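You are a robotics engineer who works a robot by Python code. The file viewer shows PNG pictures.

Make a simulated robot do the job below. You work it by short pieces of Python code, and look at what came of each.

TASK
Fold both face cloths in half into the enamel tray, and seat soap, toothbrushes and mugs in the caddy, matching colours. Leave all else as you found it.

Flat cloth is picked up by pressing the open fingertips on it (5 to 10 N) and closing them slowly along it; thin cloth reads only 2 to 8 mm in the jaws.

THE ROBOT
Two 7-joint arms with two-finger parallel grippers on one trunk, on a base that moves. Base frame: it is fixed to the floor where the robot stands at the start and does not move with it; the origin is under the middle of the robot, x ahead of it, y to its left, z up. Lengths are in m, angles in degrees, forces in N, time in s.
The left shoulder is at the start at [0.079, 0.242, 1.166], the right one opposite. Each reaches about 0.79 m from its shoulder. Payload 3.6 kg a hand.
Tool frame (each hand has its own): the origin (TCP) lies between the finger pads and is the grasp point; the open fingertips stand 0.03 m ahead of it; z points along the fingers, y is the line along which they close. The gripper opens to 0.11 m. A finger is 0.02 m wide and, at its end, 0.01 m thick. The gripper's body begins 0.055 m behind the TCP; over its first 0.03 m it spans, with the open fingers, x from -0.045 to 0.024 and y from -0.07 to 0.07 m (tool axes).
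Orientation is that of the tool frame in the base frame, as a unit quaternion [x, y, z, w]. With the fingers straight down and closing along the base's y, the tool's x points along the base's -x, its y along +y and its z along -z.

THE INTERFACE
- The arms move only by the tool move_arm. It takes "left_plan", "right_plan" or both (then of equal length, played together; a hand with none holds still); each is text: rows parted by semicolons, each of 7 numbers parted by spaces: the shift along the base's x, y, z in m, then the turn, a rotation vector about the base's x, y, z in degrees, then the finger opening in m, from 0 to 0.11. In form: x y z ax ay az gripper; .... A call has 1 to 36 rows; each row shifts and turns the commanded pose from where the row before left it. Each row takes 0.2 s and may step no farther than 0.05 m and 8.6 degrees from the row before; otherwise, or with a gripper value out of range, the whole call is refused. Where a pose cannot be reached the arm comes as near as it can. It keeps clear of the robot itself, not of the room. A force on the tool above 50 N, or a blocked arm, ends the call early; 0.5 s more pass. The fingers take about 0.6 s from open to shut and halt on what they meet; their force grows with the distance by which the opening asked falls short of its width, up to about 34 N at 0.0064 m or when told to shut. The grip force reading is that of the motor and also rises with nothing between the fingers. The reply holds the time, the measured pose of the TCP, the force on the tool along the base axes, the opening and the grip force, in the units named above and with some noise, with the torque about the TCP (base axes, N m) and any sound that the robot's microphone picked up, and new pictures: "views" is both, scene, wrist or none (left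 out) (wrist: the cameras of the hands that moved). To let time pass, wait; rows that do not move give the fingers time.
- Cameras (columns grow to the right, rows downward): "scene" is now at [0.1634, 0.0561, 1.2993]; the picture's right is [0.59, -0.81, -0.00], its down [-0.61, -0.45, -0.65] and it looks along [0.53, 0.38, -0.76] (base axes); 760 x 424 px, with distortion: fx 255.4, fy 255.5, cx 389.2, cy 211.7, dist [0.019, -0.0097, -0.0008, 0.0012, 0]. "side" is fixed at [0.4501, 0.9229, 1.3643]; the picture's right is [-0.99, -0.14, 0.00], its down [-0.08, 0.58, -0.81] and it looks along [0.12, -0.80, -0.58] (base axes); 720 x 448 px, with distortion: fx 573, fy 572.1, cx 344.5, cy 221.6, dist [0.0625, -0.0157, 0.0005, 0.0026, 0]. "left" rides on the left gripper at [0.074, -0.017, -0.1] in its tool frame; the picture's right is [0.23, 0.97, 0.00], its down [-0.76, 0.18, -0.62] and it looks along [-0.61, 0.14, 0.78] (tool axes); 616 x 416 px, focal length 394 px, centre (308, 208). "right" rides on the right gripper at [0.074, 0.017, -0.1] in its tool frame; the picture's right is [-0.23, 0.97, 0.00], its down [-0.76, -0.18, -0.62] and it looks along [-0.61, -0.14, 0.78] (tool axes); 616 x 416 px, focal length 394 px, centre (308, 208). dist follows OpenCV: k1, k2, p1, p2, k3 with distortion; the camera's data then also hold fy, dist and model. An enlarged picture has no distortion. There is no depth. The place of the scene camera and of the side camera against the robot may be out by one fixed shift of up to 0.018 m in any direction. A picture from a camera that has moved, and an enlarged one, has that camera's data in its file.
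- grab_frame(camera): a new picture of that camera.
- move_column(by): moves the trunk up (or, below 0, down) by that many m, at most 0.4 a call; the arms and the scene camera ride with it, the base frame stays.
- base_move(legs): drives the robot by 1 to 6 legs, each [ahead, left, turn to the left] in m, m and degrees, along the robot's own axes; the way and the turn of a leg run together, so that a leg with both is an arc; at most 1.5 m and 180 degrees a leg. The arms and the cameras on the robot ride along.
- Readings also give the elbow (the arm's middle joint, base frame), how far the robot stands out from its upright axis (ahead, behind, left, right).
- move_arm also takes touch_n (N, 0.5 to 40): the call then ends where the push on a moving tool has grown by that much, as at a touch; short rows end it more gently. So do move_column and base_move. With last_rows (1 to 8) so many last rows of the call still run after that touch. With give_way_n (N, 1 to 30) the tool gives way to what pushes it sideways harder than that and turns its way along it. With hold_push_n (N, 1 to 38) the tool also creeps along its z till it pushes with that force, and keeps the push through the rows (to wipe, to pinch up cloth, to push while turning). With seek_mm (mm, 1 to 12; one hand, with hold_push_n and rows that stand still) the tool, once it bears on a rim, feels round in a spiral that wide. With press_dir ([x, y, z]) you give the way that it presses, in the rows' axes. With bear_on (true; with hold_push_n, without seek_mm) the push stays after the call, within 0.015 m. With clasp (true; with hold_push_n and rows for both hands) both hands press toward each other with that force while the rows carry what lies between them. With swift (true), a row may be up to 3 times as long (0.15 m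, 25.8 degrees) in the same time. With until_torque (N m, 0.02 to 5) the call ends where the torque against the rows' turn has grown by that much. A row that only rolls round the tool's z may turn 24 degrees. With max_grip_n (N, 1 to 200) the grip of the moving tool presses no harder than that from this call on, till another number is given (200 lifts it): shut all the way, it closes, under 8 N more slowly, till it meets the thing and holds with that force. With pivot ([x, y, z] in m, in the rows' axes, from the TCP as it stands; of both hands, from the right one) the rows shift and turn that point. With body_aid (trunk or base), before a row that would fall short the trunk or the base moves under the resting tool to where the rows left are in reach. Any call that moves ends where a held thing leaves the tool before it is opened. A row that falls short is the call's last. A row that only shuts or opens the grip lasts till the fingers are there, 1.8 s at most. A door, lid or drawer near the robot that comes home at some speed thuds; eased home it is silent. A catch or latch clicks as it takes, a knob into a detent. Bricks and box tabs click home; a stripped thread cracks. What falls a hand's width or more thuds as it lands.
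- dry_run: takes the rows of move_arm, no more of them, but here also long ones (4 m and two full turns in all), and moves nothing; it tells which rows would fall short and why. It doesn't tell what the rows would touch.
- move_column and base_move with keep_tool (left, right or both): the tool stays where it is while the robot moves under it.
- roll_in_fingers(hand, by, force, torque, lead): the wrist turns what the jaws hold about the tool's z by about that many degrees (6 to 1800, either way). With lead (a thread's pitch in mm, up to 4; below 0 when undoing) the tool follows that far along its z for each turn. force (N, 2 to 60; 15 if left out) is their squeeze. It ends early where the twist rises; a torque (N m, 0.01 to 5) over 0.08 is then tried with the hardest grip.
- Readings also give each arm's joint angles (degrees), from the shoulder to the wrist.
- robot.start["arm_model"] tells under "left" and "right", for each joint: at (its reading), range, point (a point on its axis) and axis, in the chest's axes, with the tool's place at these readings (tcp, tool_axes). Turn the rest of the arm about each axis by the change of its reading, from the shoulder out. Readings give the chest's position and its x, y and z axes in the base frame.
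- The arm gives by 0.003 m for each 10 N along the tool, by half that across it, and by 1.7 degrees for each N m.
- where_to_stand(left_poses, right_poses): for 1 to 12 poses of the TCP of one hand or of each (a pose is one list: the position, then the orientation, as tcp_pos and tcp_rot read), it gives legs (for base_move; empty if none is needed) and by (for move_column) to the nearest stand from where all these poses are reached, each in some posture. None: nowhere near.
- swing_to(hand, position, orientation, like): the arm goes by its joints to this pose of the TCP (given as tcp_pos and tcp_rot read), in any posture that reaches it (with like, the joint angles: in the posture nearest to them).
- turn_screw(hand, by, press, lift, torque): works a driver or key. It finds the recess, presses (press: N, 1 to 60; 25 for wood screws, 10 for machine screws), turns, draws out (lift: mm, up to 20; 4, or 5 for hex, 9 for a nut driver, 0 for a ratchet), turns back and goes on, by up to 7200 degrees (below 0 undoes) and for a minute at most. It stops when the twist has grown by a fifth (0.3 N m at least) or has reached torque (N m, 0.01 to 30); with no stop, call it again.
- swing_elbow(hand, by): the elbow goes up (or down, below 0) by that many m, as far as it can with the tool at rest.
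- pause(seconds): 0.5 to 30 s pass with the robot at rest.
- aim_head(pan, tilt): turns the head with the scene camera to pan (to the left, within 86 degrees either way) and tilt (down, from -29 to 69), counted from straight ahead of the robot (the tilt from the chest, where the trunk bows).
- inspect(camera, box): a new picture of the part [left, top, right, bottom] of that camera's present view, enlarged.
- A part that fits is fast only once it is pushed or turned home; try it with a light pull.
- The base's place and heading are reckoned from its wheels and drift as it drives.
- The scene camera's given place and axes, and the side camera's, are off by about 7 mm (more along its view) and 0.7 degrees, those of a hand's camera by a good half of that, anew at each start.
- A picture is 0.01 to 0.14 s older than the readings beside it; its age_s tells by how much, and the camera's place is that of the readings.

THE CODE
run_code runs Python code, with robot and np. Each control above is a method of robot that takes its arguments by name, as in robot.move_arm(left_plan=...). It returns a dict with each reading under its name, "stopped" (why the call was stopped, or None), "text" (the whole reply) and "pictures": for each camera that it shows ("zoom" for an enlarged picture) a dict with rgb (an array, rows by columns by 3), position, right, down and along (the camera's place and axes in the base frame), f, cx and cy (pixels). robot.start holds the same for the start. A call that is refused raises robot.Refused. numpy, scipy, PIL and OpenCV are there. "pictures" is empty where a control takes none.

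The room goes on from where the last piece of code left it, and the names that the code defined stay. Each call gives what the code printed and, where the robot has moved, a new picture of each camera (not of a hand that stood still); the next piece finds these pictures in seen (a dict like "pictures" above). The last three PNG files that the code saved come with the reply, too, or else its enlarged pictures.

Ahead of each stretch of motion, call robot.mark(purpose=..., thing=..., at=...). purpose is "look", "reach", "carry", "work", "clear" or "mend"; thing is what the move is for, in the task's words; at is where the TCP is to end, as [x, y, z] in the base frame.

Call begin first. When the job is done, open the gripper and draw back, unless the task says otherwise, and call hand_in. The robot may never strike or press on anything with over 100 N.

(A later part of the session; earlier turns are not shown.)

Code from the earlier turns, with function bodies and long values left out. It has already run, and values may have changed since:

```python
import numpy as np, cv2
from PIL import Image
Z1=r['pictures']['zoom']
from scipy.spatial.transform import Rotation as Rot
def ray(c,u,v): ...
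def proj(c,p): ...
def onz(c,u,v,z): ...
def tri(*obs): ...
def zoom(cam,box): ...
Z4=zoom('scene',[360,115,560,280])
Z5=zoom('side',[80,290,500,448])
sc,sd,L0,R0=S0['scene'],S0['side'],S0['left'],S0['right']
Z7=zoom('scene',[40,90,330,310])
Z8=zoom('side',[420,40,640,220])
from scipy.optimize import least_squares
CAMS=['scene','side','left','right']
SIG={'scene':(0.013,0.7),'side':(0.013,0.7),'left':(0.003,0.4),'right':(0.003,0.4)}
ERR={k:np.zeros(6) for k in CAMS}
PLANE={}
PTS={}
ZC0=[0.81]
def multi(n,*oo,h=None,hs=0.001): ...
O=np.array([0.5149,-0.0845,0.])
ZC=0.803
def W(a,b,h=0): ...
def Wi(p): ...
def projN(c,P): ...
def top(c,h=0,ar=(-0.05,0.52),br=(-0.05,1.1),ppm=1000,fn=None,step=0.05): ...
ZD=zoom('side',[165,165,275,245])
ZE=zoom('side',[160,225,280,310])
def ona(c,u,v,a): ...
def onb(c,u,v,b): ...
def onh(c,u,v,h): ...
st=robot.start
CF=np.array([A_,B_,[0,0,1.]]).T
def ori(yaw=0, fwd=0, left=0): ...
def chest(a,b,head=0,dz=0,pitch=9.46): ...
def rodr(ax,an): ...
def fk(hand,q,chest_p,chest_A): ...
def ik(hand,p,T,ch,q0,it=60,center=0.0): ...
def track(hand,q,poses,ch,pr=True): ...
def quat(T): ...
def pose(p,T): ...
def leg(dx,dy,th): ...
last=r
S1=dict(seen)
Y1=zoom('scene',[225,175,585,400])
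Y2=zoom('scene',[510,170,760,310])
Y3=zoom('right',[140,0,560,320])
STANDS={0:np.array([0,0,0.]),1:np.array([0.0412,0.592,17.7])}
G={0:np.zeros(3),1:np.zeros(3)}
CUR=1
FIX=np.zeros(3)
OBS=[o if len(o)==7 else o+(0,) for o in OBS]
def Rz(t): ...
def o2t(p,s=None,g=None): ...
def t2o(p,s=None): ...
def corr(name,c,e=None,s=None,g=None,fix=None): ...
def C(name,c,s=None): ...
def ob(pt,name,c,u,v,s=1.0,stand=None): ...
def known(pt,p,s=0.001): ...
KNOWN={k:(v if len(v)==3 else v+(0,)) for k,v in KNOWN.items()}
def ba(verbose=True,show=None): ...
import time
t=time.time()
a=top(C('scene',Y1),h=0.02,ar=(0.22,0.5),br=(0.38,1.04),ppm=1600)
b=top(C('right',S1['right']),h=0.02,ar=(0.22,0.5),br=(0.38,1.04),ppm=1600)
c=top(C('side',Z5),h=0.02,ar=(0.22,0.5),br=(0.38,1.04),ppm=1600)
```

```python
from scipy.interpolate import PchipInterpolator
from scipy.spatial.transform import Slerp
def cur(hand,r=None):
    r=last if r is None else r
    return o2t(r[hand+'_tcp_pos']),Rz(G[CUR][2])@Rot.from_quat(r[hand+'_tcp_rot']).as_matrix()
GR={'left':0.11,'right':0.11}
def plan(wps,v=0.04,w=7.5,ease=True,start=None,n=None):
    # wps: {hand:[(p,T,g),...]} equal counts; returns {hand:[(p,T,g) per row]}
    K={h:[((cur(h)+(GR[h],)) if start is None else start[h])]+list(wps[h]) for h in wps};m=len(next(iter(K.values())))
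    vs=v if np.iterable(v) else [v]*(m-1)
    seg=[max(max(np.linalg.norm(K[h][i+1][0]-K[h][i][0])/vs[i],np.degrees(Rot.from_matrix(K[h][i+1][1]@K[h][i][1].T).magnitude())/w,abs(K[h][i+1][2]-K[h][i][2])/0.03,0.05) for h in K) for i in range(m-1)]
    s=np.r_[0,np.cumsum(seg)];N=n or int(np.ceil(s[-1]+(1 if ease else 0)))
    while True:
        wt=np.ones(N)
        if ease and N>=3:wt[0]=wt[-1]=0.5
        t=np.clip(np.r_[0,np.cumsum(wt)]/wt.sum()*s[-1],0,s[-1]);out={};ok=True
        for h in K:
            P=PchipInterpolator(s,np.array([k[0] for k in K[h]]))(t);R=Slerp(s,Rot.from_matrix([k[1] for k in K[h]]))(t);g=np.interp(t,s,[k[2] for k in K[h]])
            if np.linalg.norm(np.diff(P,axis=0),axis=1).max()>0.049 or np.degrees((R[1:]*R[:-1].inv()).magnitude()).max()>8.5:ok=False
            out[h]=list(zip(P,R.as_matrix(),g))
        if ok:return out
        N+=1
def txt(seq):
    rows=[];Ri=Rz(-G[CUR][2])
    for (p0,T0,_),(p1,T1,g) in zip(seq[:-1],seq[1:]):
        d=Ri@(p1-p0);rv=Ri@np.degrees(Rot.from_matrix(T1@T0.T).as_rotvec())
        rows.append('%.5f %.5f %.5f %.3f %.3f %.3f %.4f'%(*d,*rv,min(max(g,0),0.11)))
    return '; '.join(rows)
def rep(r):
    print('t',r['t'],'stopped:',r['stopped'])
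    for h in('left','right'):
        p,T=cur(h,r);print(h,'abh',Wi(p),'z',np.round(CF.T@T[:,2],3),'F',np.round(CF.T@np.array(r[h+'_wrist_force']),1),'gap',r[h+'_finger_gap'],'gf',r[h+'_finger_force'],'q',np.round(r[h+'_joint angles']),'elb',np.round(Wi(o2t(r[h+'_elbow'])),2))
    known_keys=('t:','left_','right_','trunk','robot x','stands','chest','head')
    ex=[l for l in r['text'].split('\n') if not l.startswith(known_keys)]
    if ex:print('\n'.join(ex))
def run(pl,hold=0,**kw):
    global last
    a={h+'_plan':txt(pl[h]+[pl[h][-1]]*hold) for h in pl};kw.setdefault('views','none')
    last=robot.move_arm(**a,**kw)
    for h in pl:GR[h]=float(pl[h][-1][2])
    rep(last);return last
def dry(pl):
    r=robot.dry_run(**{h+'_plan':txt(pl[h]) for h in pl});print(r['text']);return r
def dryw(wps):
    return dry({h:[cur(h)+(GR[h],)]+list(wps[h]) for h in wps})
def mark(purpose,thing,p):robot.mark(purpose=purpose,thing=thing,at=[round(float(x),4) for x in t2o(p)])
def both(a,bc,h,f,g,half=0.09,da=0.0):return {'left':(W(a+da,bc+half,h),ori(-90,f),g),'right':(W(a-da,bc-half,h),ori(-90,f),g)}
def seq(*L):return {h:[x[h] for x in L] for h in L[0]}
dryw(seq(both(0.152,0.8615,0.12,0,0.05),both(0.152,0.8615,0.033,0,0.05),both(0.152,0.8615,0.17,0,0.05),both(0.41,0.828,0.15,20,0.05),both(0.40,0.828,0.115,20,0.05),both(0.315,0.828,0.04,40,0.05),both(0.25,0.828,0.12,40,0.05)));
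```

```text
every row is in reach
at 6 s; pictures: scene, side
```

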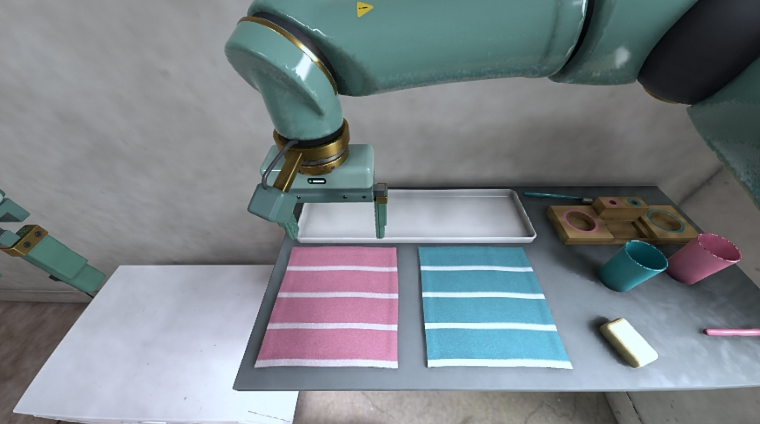

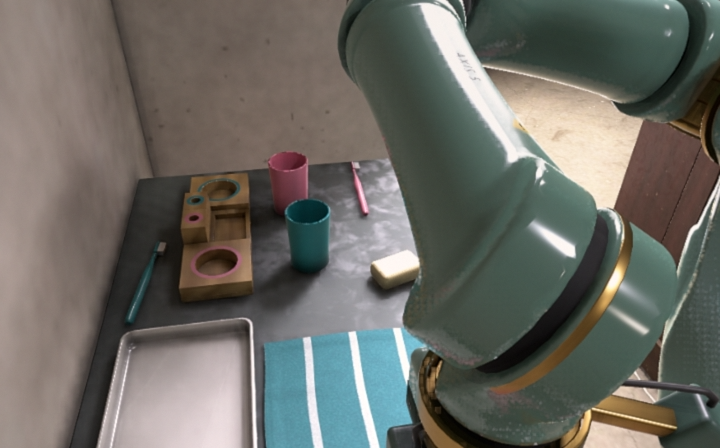

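```python
mark('reach','pink face cloth',W(0.152,0.8615,0.033))
w1={'left':(W(0.145,0.975,0.11),ori(-75),0.06),'right':(W(0.151,0.775,0.11),ori(-75),0.06)}
pl=plan(seq(w1,both(0.1518,0.8615,0.048,0,0.056,da=0.0012)))
print(len(pl['left']));run(pl);
```

```text
15
t 9.0 stopped: None
left abh [0.1526 0.9493 0.0476] z [-0.004  0.002 -1.   ] F [ 0.4 -0.3  0. ] gap 0.0556 gf 0.1 q [  47.   37.  -53.  119.  107. -138.   24.] elb [-0.    1.18  0.17]
right abh [0.1511 0.7717 0.0481] z [-0.    -0.003 -1.   ] F [-0.4 -0.4 -0.2] gap 0.056 gf 0.1 q [  91.   13. -104.  104. -130.   92.  -24.] elb [0.14 0.5  0.31]
left joints allow a turn about the tool's z of: [210.0, -150.0]
right joints allow a turn about the tool's z of: [220.0, -160.0]
at 9 s; pictures: scene, right, left, side
```

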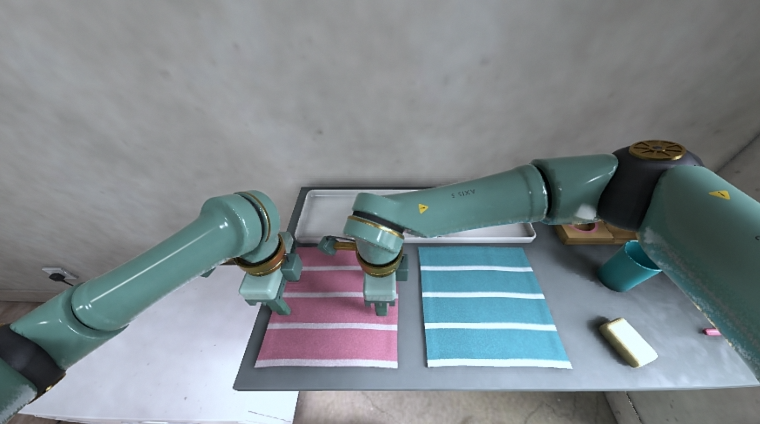

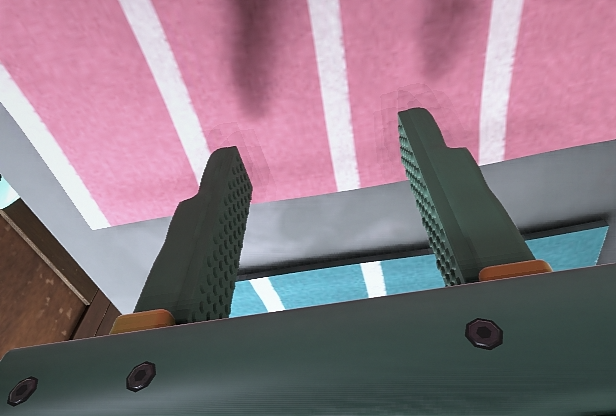

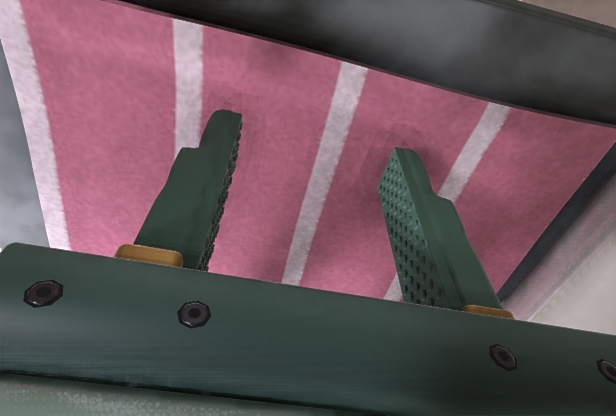

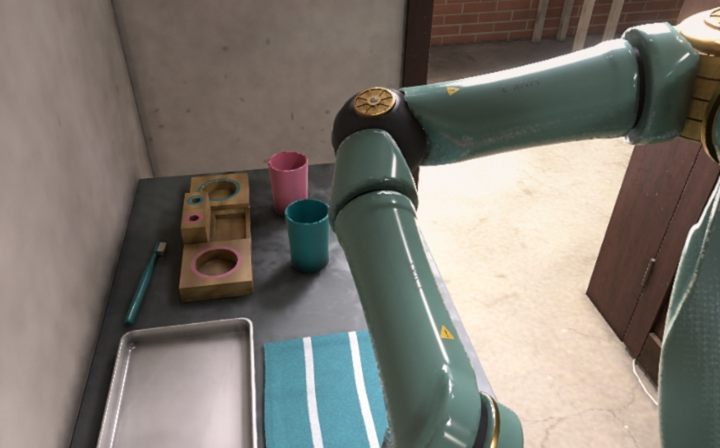

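```python
S2=dict(seen)
multi('pNR',('right',S2['right'],94,229,1));multi('pS2R',('right',S2['right'],348,190,1));multi('pS3R',('right',S2['right'],491,163,1));multi('tS2L',('right',S2['right'],371,262,1.5))
multi('pS3L',('left',S2['left'],499,104,1));multi('pS2L',('left',S2['left'],354,64,1),('scene',Y1,142,226,1.5),h=0.003);multi('pS1L',('left',S2['left'],188,23,1),('scene',Y1,123,284,1.5),h=0.003)
multi('pS2L',('left',S1['left'],135,77,1))
ba(show=['pNR','pS2R','pS3R','pS3L','pS2L','pS1L','pFL','pNL','pFR'])
for h in('left','right'):print(Wi(cur(h)[0]))
```

```text
scene [12.3896 -0.1812  1.7358] [0.5781 0.4364 0.4338]
side [-1.9895 -4.8006  1.599 ] [ 0.0643 -0.4513  0.2636]
left [-2.4261 -1.2559 -0.0313] [-0.0864 -0.0088 -0.0054]
right [-4.0487 -2.7237  4.8283] [-0.321  -0.0864 -0.1783]
zc 0.8021540276256074 fix [ 0.0017 -0.0046 -0.0039] G {1: array([ -0.6046, -11.7518,   0.1404])}
k1 [ 0.2819  0.3502 -0.0009] [('scene', 1, [-1.4, 1.3])]
pFL [0.273  0.9803 0.0021] []
pFR [0.2699 0.7415 0.0021] []
pNL [0.0325 0.9831 0.0024] []
pNR [0.0307 0.7439 0.0012] []
pS1L [0.0982 0.9822 0.0022] []
pS2L [0.158  0.9815 0.002 ] []
pS2R [0.1542 0.7406 0.0022] []
pS3L [0.2176 0.9794 0.0022] []
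pS3R [0.2148 0.7413 0.0024] []
[0.1505 0.9506 0.0476]
[0.1491 0.773  0.0481]
at 9 s; pictures: none, as the robot has not moved
```

```python
mark('reach','pink face cloth',W(0.152,0.8615,0.031))
pl=plan(seq(both(0.1517,0.8615,0.036,0,0.056,da=0.001),both(0.1517,0.8615,0.026,0,0.056,da=0.001)),v=[0.005,0.002],ease=False)
run(pl,touch_n=3);
```

```text
t 10.9 stopped: stopped in row 7 (right hand): the force on the tool changed by as much as was asked; the commanded pose now lies on the row's line, as far along as the tool got
left abh [0.1528 0.952  0.0311] z [ 0.006  0.002 -1.   ] F [-0.4 -0.4  1.9] gap 0.0556 gf 0.2 q [  44.   36.  -51.  117.  102. -136.   21.] elb [-0.01  1.19  0.15]
right abh [0.1506 0.7704 0.031 ] z [ 0.001  0.006 -1.   ] F [-0.4  0.2  2. ] gap 0.056 gf 0.0 q [  89.   13. -105.  102. -130.   90.  -24.] elb [0.13 0.49 0.3 ]
left joints allow a turn about the tool's z of: [200.0, -150.0]
right joints allow a turn about the tool's z of: [220.0, -160.0]
stopped in row 7 (right hand): the force on the tool changed by as much as was asked; the commanded pose now lies on the row's line, as far along as the tool got
at 11 s; pictures: scene, right, left, side
```

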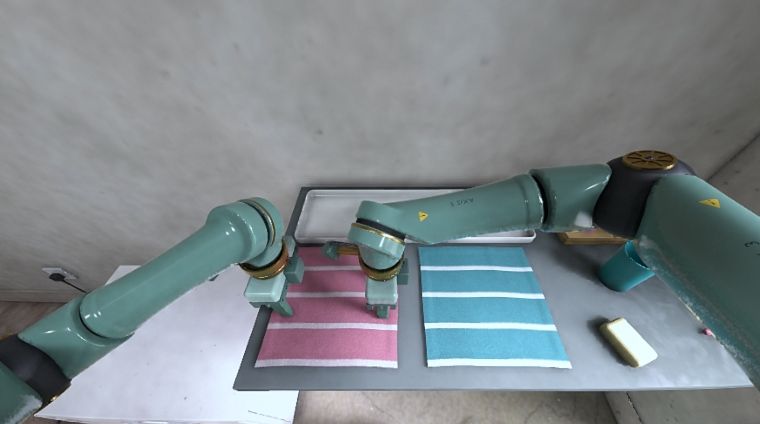

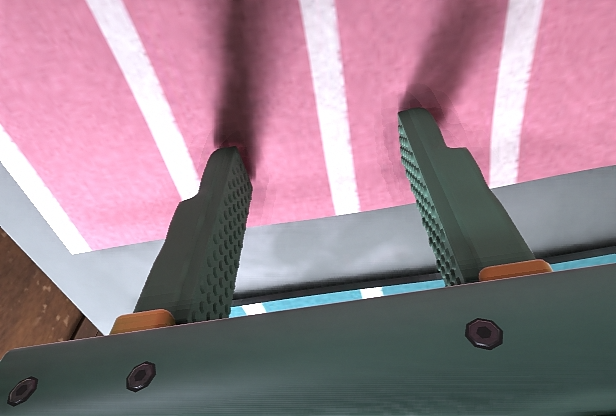

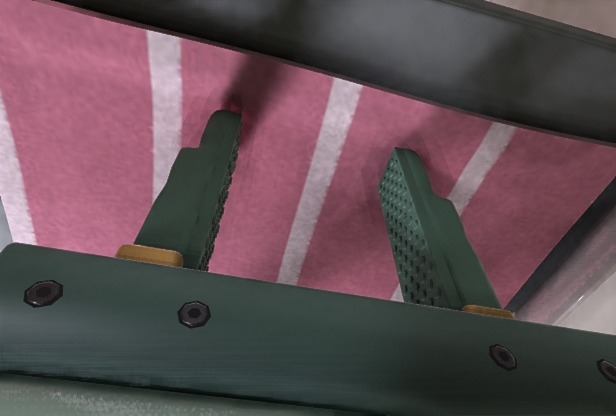

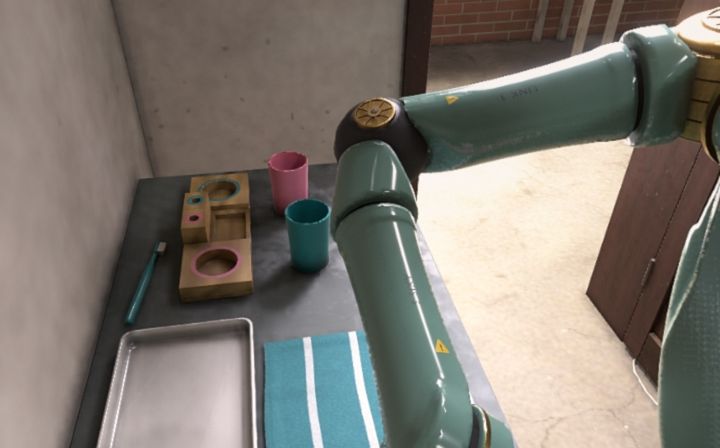

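```python
mark('work','pink face cloth',W(0.152,0.8615,0.03))
def pinch(g0=0.056,f=7):
    global last
    gs=[g0]*4+list(np.linspace(g0,0,13)[1:])+[0]
    t='; '.join('0 0 0 0 0 0 %.4f'%g for g in gs)
    last=robot.move_arm(left_plan=t,right_plan=t,hold_push_n=f,views='none');GR['left']=GR['right']=0.0;rep(last)
pinch()
```

```text
t 13.8 stopped: stopped in row 8 (left hand): the held thing left the tool; the commanded pose is now the measured one
left abh [0.1532 0.9518 0.0306] z [ 0.004  0.001 -1.   ] F [-0.5 -0.   1.4] gap 0.04 gf 0.1 q [  45.   36.  -51.  117.  102. -136.   20.] elb [-0.01  1.18  0.15]
right abh [0.151  0.7704 0.0304] z [ 0.     0.003 -1.   ] F [ 1.3 -0.4  2.5] gap 0.0397 gf 0.1 q [  89.   13. -105.  102. -130.   90.  -24.] elb [0.13 0.49 0.3 ]
left joints allow a turn about the tool's z of: [200.0, -150.0]
right joints allow a turn about the tool's z of: [220.0, -160.0]
stopped in row 8 (left hand): the held thing left the tool; the commanded pose is now the measured one
at 14 s; pictures: scene, right, left, side
```

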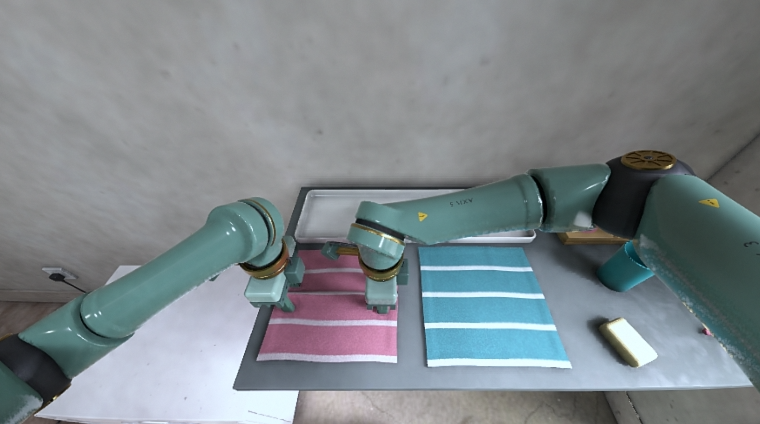

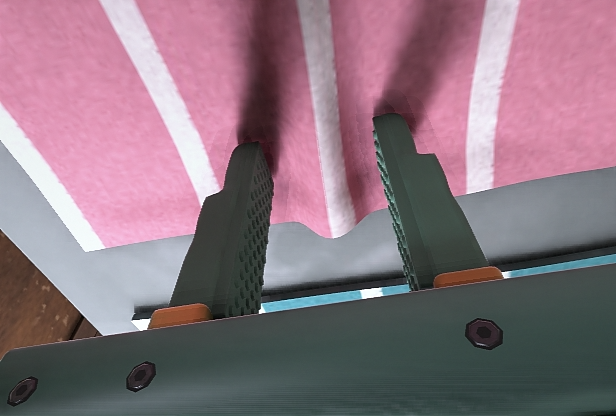

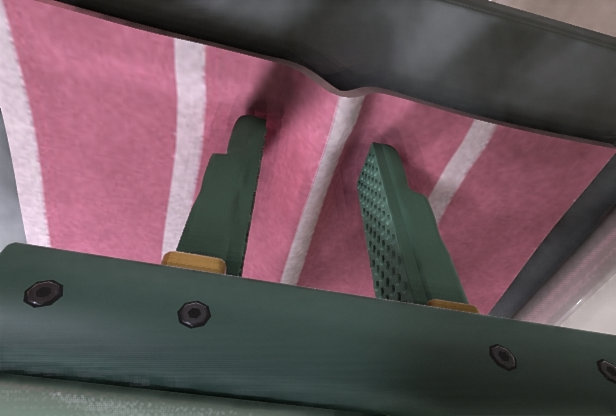

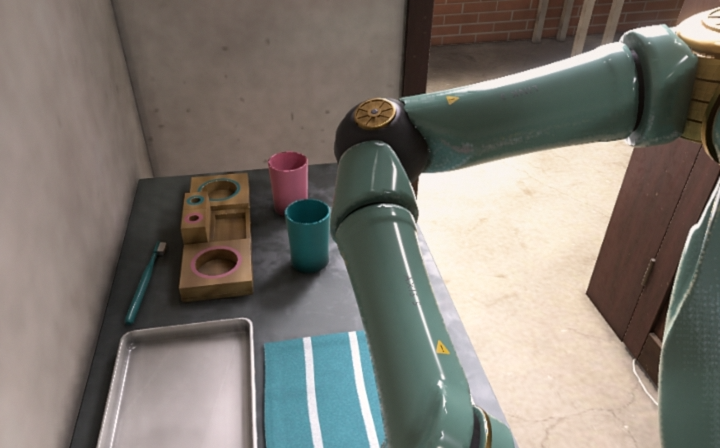

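```python
def pinch2(gs,f=7):
    global last
    t='; '.join('0 0 0 0 0 0 %.4f'%g for g in gs)
    last=robot.move_arm(left_plan=t,right_plan=t,hold_push_n=f,views='none');GR['left']=GR['right']=gs[-1];rep(last)
pinch2([0.0373]*3+[0.028,0.019,0.01,0,0])
```

```text
t 16.4 stopped: None
left abh [0.1544 0.9517 0.0303] z [ 0.007  0.    -1.   ] F [-0.6  1.5  5.9] gap 0.0047 gf 34.0 q [  44.   36.  -51.  117.  102. -135.   20.] elb [-0.01  1.18  0.15]
right abh [0.1503 0.7709 0.0314] z [ 0.006  0.005 -1.   ] F [ 2.2 -0.7  8.2] gap 0.0046 gf 33.8 q [  89.   13. -105.  102. -131.   90.  -24.] elb [0.13 0.49 0.3 ]
left joints allow a turn about the tool's z of: [200.0, -150.0]
right joints allow a turn about the tool's z of: [220.0, -160.0]
at 16 s; pictures: scene, right, left, side
```

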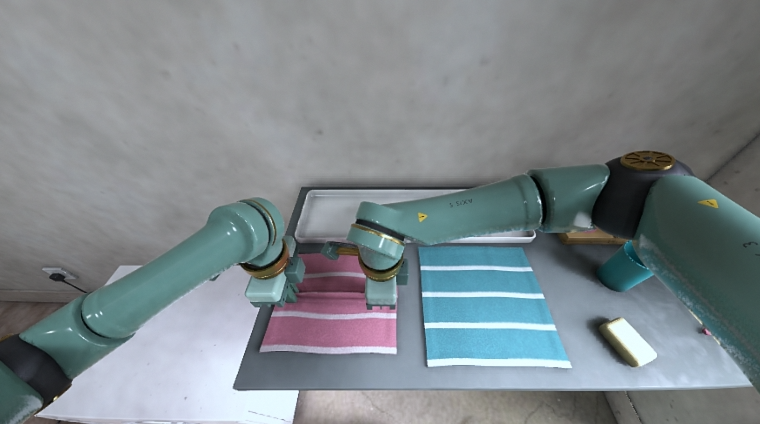

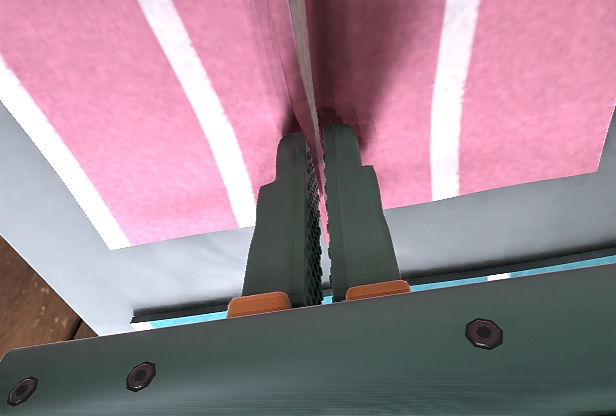

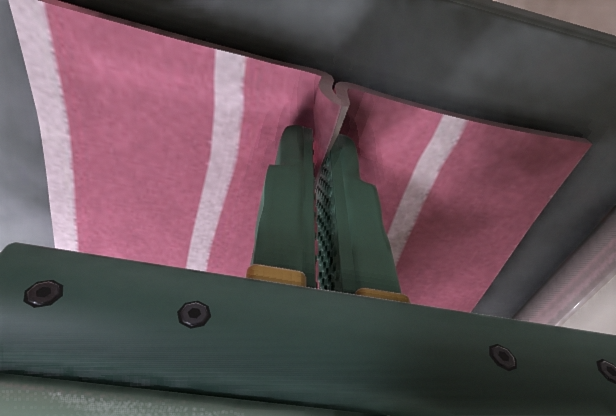

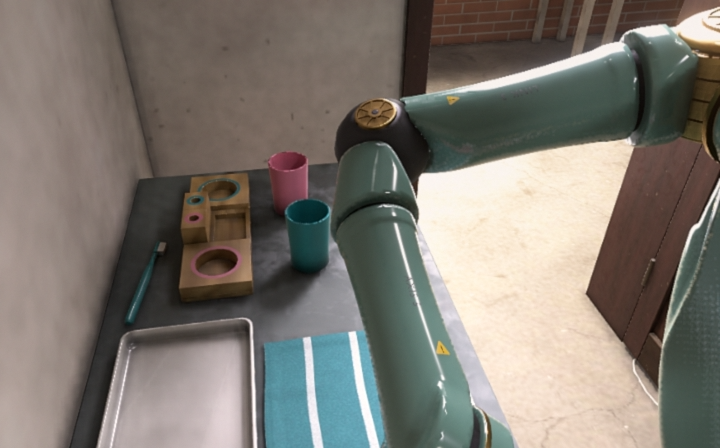

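```python
print(onh(C('right',seen['right']),109,249,0.002),onh(C('right',seen['right']),597,172,0.002),onh(C('left',seen['left']),591,141,0.002),onh(C('left',seen['left']),10,3,0.002))
mark('work','pink face cloth',W(0.385,0.828,0.16))
pl=plan(seq(both(0.152,0.8615,0.09,0,0,half=0.0905),both(0.19,0.857,0.16,3,0,half=0.0905),both(0.30,0.84,0.172,12,0,half=0.0905),both(0.385,0.828,0.162,22,0,half=0.0905)),v=[0.018,0.022,0.025,0.02])
print(len(pl['left']));run(pl,hold=1);
```

```text
[0.0521 0.7454 0.002 ] [0.2499 0.7403 0.002 ] [0.2523 0.9796 0.002 ] [0.055  0.9802 0.002 ]
18
t 21.0 stopped: None
left abh [0.3851 0.9198 0.1587] z [ 0.371 -0.002 -0.929] F [ 0.6 -0.9 -0.6] gap 0.0044 gf 33.7 q [  69.   15.  -44.   79.   78. -122.  -10.] elb [0.1  1.08 0.23]
right abh [0.3841 0.7392 0.1566] z [ 0.37  -0.006 -0.929] F [-0.7  0.3  0. ] gap 0.0045 gf 34.0 q [ 103.   10. -102.   69. -127.   84.  -50.] elb [0.14 0.51 0.38]
left joints allow a turn about the tool's z of: [160.0, -220.0]
right joints allow a turn about the tool's z of: [240.0, -130.0]
at 21 s; pictures: scene, right, left, side
```

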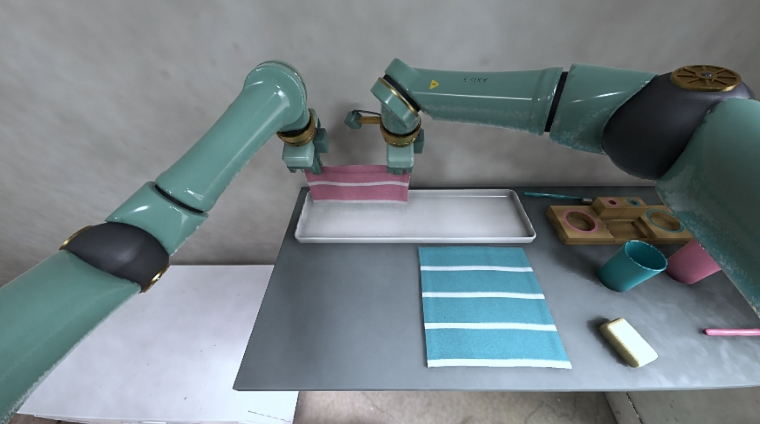

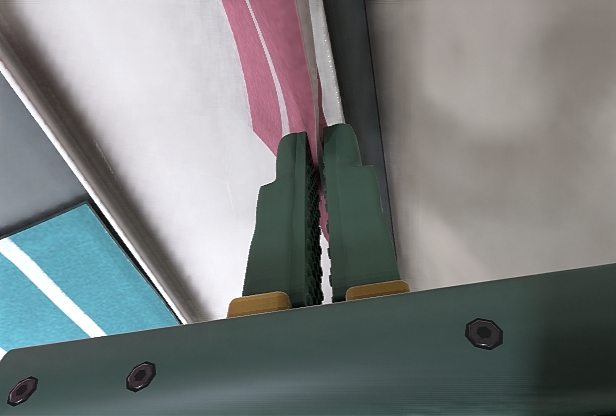

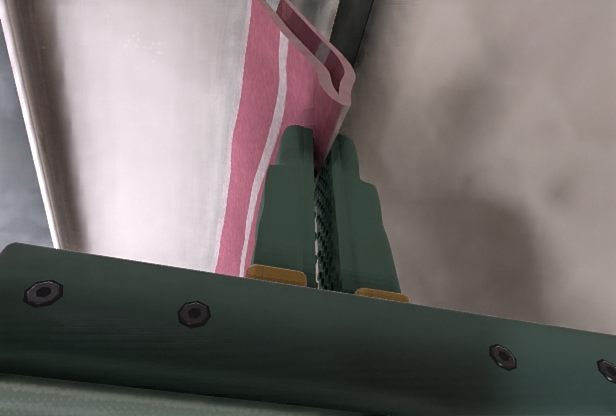

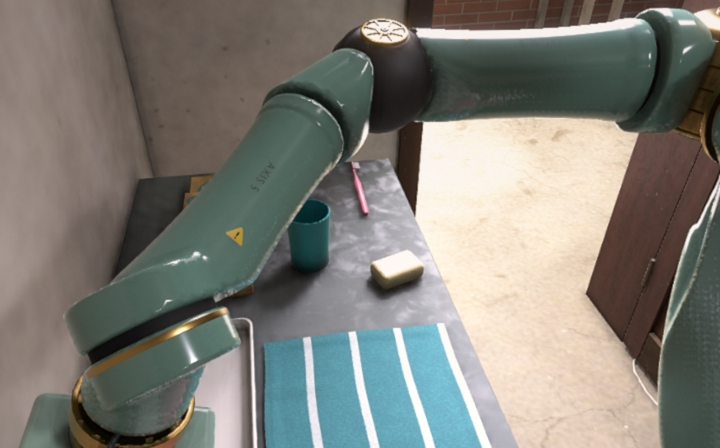

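```python
S3=dict(seen)
Y4=zoom('scene',[270,140,450,250]);Y5=zoom('right',[180,0,420,180])
```

```text
at 22 s; pictures: 043_zoom.png, 044_zoom.png
```

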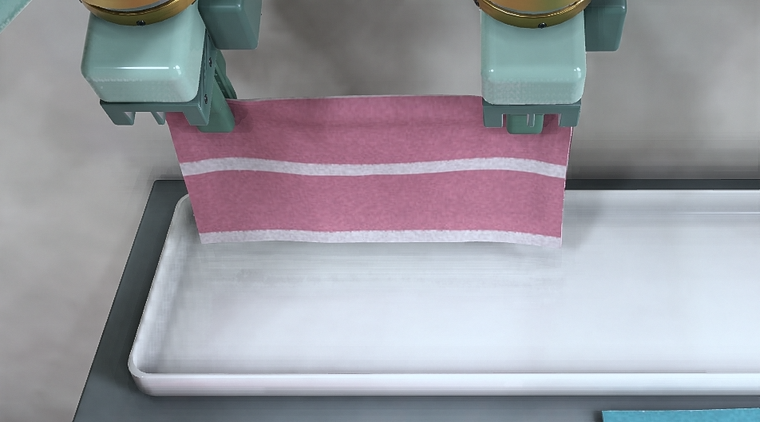

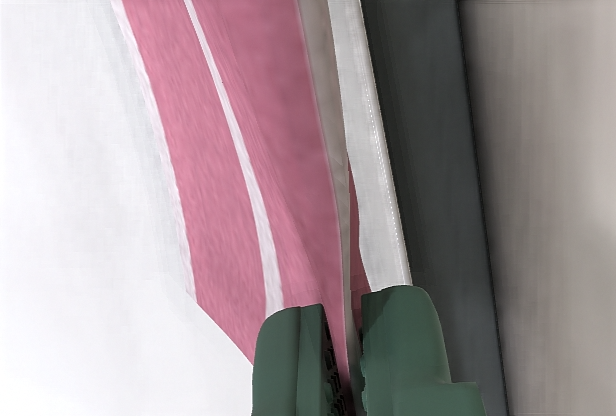

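```python
p,e=tri((C('scene',Y4),561,247),(C('right',Y5),189,296));print(Wi(p),e)
print(ona(C('scene',Y4),201,244,Wi(p)[0]))
def hand_pts(hand,g):
    sy=-1 if hand=='left' else 1
    def box(x,y,z):return [[i,j,k] for i in x for j in y for k in z]
    P=dict(finger=box([-.01,.01],[-g/2-.01,-g/2,g/2,g/2+.01],[.03,0.012])+box([-.011,.011],[-g/2-.017,g/2+.017],[0.01,-.055]),
      body=box([-.045,.024],[-max(.062,g/2+.02),max(.062,g/2+.02)],[-.055,-.12]),
      wrist=[[.05*np.cos(t),.05*np.sin(t),z] for t in np.arange(8)*np.pi/4 for z in(-.12,-.24)],
      cam=box([.06,.11],[sy*.02-.027,sy*.02+.027],[-.085,-.135]))
    return {k:np.array(v) for k,v in P.items()}
def ext(hand,p,T,g):
    for k,v in hand_pts(hand,g).items():
        q=(v@T.T+p-O)@CF-[0,0,ZC];print('  ',k,'min',np.round(q.min(0),3),'max',np.round(q.max(0),3))
def tipd(at,bc,ht,f,g,**k):
    return both(at-0.03*np.sin(np.radians(f)),bc,ht+0.03*np.cos(np.radians(f)),f,g,**k)
w=tipd(0.42,0.828,0.105,26,0);ext('left',*w['left'])
w=tipd(0.328,0.828,0.02,42,0.03);ext('left',*w['left'])
```

```text
[0.3847 0.7107 0.0292] [0.0009, 0.0009]
[0.3847 0.9483 0.0318]
   finger min [0.367 0.907 0.101] max [0.429 0.929 0.189]
   body min [0.299 0.873 0.154] max [0.438 0.942 0.267]
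   wrist min [0.257 0.868 0.218] max [0.399 0.968 0.37 ]
   cam min [0.305 0.978 0.188] max [0.376 1.028 0.256]
   finger min [0.247 0.907 0.003] max [0.347 0.929 0.105]
   body min [0.182 0.873 0.042] max [0.317 0.942 0.173]
   wrist min [0.11  0.868 0.098] max [0.265 0.968 0.254]
   cam min [0.183 0.978 0.074] max [0.256 1.028 0.147]
at 22 s; pictures: none, as the robot has not moved
```

```python
mark('carry','pink face cloth',W(0.31,0.828,0.045))
LAY=[(0.420,0.112,26),(0.408,0.098,28),(0.385,0.087,31),(0.361,0.066,34),(0.341,0.042,38),(0.329,0.022,40)]
pl=plan(seq(*[tipd(a,0.828,h,f,0,half=0.0905) for a,h,f in LAY]),v=[0.012,0.009,0.01,0.012,0.012,0.01])
print(len(pl['left']));run(pl);
```

```text
18
t 25.4 stopped: None
left abh [0.3084 0.9165 0.0462] z [ 0.645 -0.003 -0.764] F [-0.4  0.2 -0.6] gap 0.0044 gf 33.4 q [ 46.  27. -53. 105.  42. -96.  -6.] elb [0.01 1.14 0.14]
right abh [0.3102 0.7363 0.0478] z [ 0.64   0.007 -0.769] F [-0.8  0.5  0.3] gap 0.0045 gf 33.9 q [  97.   14. -118.   96. -163.   77.   -6.] elb [0.14 0.49 0.34]
left joints allow a turn about the tool's z of: [220.0, -140.0]
right joints allow a turn about the tool's z of: [180.0, -200.0]
at 25 s; pictures: scene, right, left, side
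```

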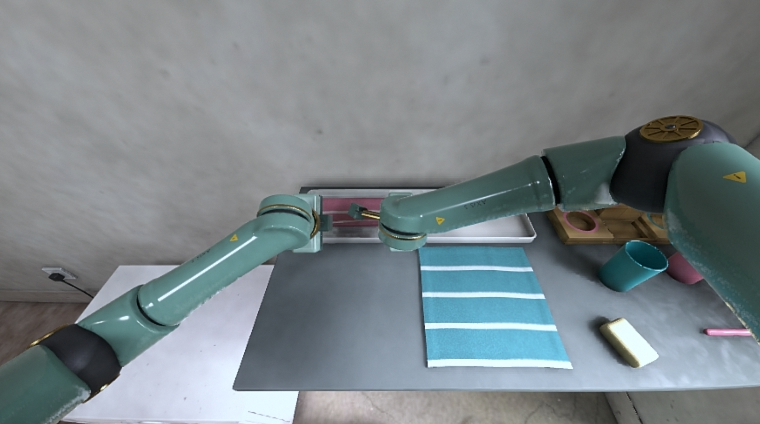

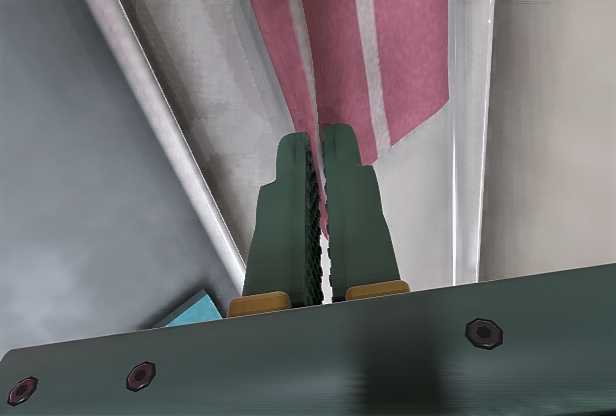

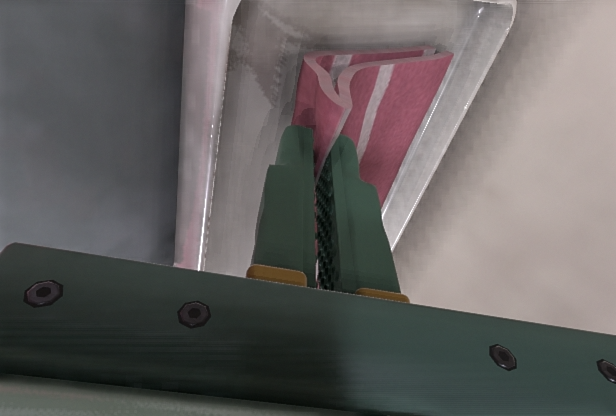

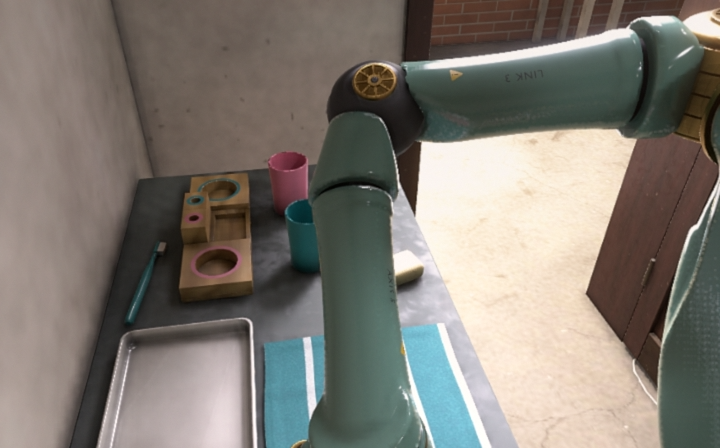

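```python
c=C('left',seen['left']);print(onh(c,453,54,0.009),onh(c,436,49,0.005),onh(c,304,57,0.005),onh(C('right',seen['right']),449,99,0.009))
mark('clear','pink face cloth',W(0.22,0.828,0.13))
pl=plan(seq(tipd(0.328,0.8265,0.0225,40,0.02,half=0.09)),n=2,ease=False)
p2=plan(seq(tipd(0.303,0.8265,0.042,40,0.021,half=0.09),both(0.21,0.8265,0.13,20,0.056,half=0.09)),v=[0.01,0.03],start={h:pl[h][-1] for h in pl})
pl={h:pl[h]+p2[h][1:] for h in pl}
print(len(pl['left']));run(pl);
```

```text
[0.4241 0.9466 0.009 ] [0.4135 0.9477 0.005 ] [0.3285 0.9464 0.005 ] [0.429  0.7085 0.009 ]
11
t 28.0 stopped: None
left abh [0.2117 0.9183 0.1297] z [ 0.338  0.008 -0.941] F [ 0.7 -0.4  0.1] gap 0.0562 gf 0.0 q [  57.   31.  -53.  122.   99. -142.   30.] elb [0.04 1.16 0.19]
right abh [0.2099 0.7359 0.1274] z [ 0.349 -0.002 -0.937] F [ 0.3  0.2 -1. ] gap 0.056 gf 0.0 q [ 108.   19. -109.  113. -136.   88.  -16.] elb [0.13 0.46 0.4 ]
left joints allow a turn about the tool's z of: [210.0, -140.0]
right joints allow a turn about the tool's z of: [210.0, -180.0]
at 28 s; pictures: scene, right, left, side
```

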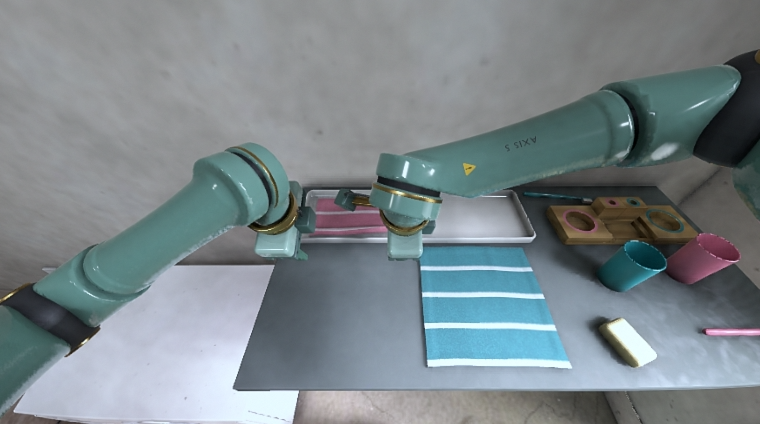

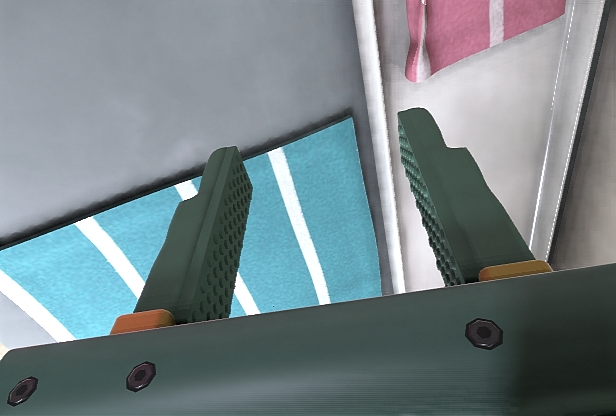

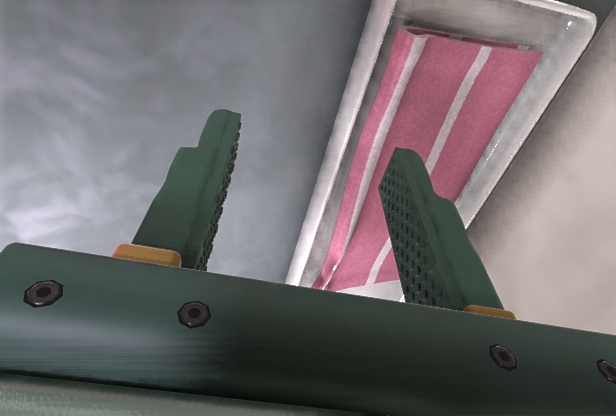

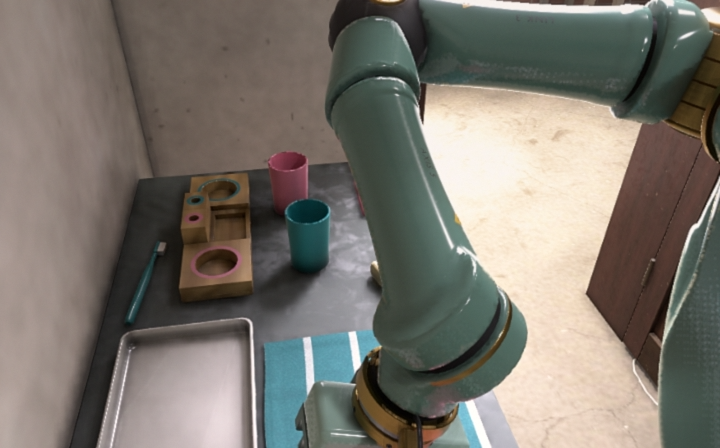

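```python
Y6=zoom('left',[330,0,600,170]);Y7=zoom('right',[380,0,600,130])
top(C('left',seen['left']),h=0.009,ar=(0.26,0.47),br=(0.68,1.0),ppm=3000,fn='t1.png',step=0.02);
Image.fromarray(Y6['rgb']).save('t2.png');Image.fromarray(Y7['rgb']).save('t3.png')
```

```text
at 28 s; pictures: t1.png, t2.png, t3.png
```

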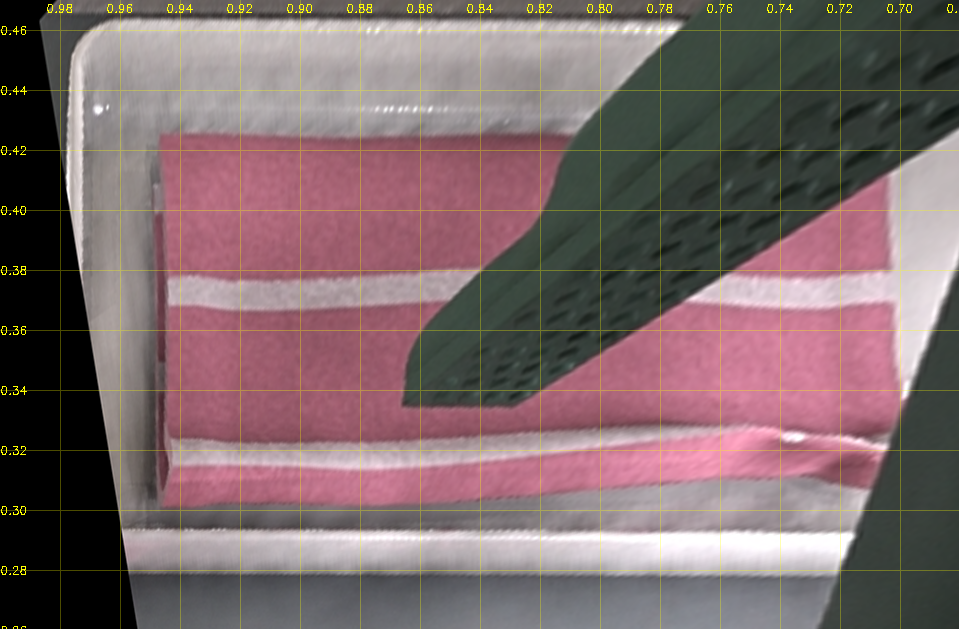

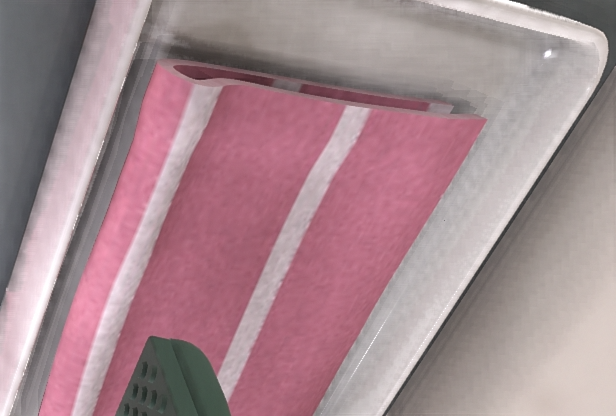

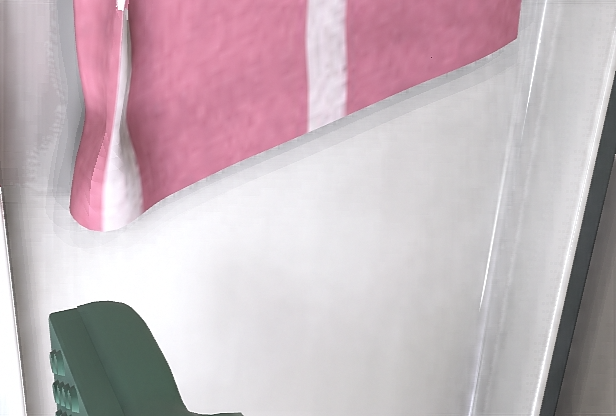

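```python
def boxes(hand,g):
    sy=-1 if hand=='left' else 1;I=np.eye(3);B=[]
    def bx(n,x,y,z):B.append((n,np.array([np.mean(x),np.mean(y),np.mean(z)]),I,np.abs([x[1]-x[0],y[1]-y[0],z[1]-z[0]])/2))
    for s in(1,-1):
        bx('tip',[-.01,.01],[s*g/2,s*(g/2+.01)],[.01,.03]);bx('fing',[-.011,.011],[s*g/2,s*(g/2+.016)],[-.045,.01]);bx('clamp',[-.013,.013],[s*(g/2+.001),s*(g/2+.017)],[-.056,-.04])
    bx('rail',[-.024,.024],[-.058,.058],[-.076,-.055]);bx('house',[-.024,.024],[-.056,.056],[-.108,-.076]);bx('box',[-.046,-.024],[-.018,.018],[-.112,-.072])
    bx('wrist',[-.034,.034],[-.034,.034],[-.15,-.108])
    al=np.array([-.607,-.142*sy,.782]);rt=np.array([-.227*sy,.974,0]);dn=np.cross(al,rt)
    B.append(('cam',np.array([.074,.017*sy,-.1])-al*.013,np.array([rt,dn,al]).T,np.array([.016,.016,.014])))
    return B
def drawhand(c,hand,p,T,g,im=None,sc_=1.5):
    im=cv2.resize(c['rgb'],None,fx=sc_,fy=sc_,interpolation=cv2.INTER_CUBIC) if im is None else im
    for n,ce,R,hf in boxes(hand,g):
        V=np.array([[i,j,k] for i in(-1,1) for j in(-1,1) for k in(-1,1)]);P=(ce+(V*hf)@R.T)@T.T+p;U=np.array([proj(c,x) for x in P])*sc_
        for i in range(8):
            for j in range(i):
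                if np.abs(V[i]-V[j]).sum()==2:cv2.line(im,tuple(int(x) for x in U[i]),tuple(int(x) for x in U[j]),(255,0,0),1)
    return im
def st_pose(h):return np.array(st[h+'_tcp_pos']),Rot.from_quat(st[h+'_tcp_rot']).as_matrix()
Image.fromarray(drawhand(C('side',Z8,0),'left',*st_pose('left'),0.11)).save('t1.png')
Image.fromarray(drawhand(C('scene',Z4,0),'right',*st_pose('right'),0.11)).save('t2.png')
Image.fromarray(drawhand(C('scene',Z7,0),'left',*st_pose('left'),0.11)).save('t3.png')
```

```text
at 28 s; pictures: t1.png, t2.png, t3.png
```

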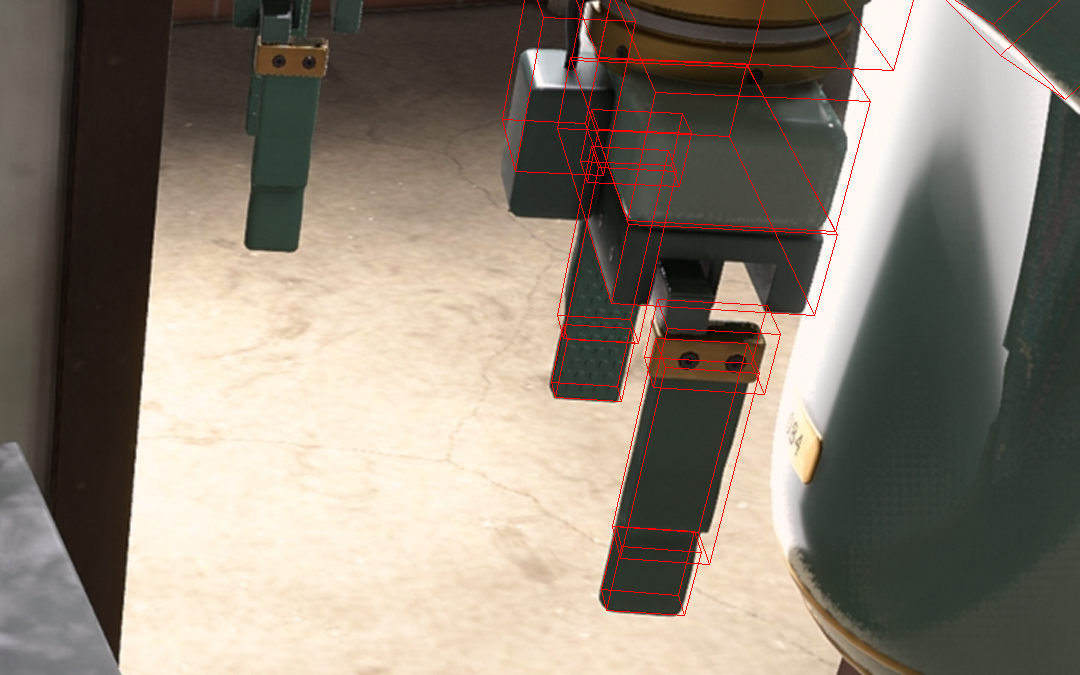

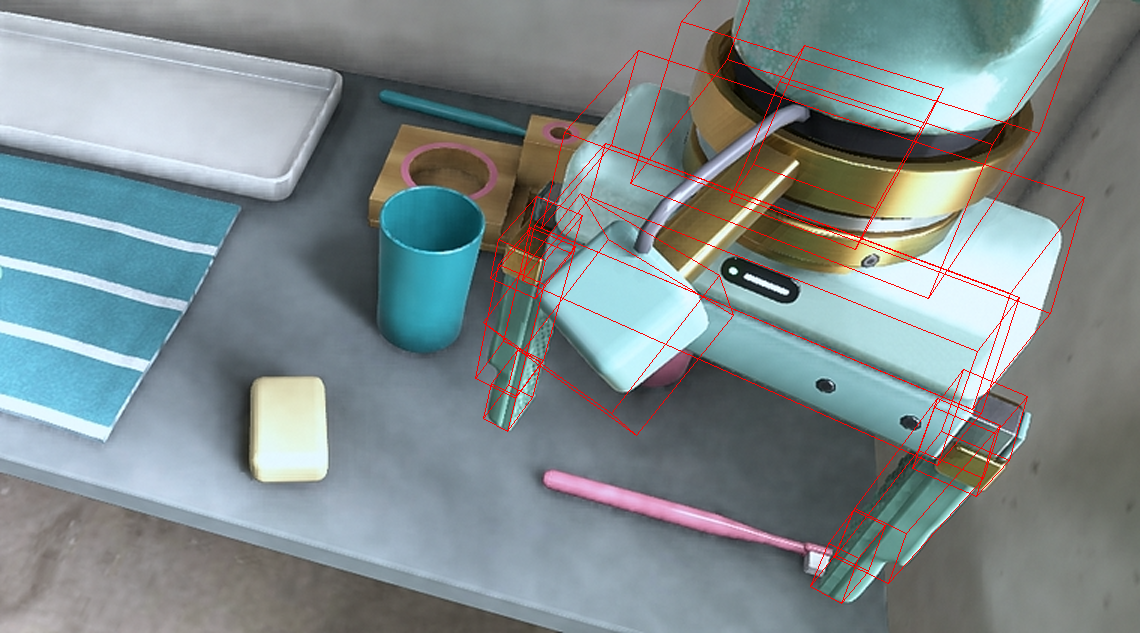

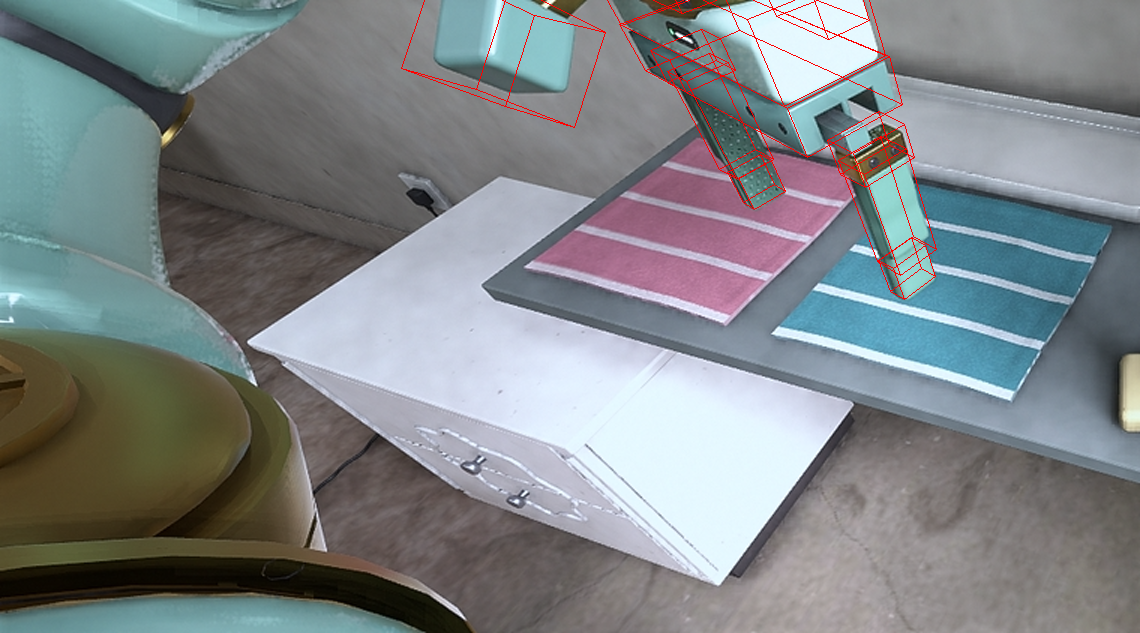

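```python
a=top(C('side',Z1),h=0.006,ar=(0.39,0.47),br=(0.19,0.41),ppm=4500,step=0.02)
b=top(C('scene',Y2,1),h=0.006,ar=(0.39,0.47),br=(0.19,0.41),ppm=4500,step=0.02)
c=top(C('right',R0,0),h=0.006,ar=(0.05,0.11),br=(0.0,0.22),ppm=4500,step=0.02)
m=min(a.shape[1],c.shape[1]);Image.fromarray(np.vstack([a[:,:m],b[:,:m],c[:,:m]])).save('t1.png')
L=[top(cc,h=0.022,ar=(0.01,0.13),br=(0.29,0.41),ppm=3500,step=0.02) for cc in (C('scene',Z4,0),C('side',Z1),C('left',L0,0),C('scene',S1['scene'],1))]
Image.fromarray(np.vstack([np.hstack(L[:2]),np.hstack(L[2:])])).save('t2.png')
```

```text
at 28 s; pictures: t1.png, t2.png
```

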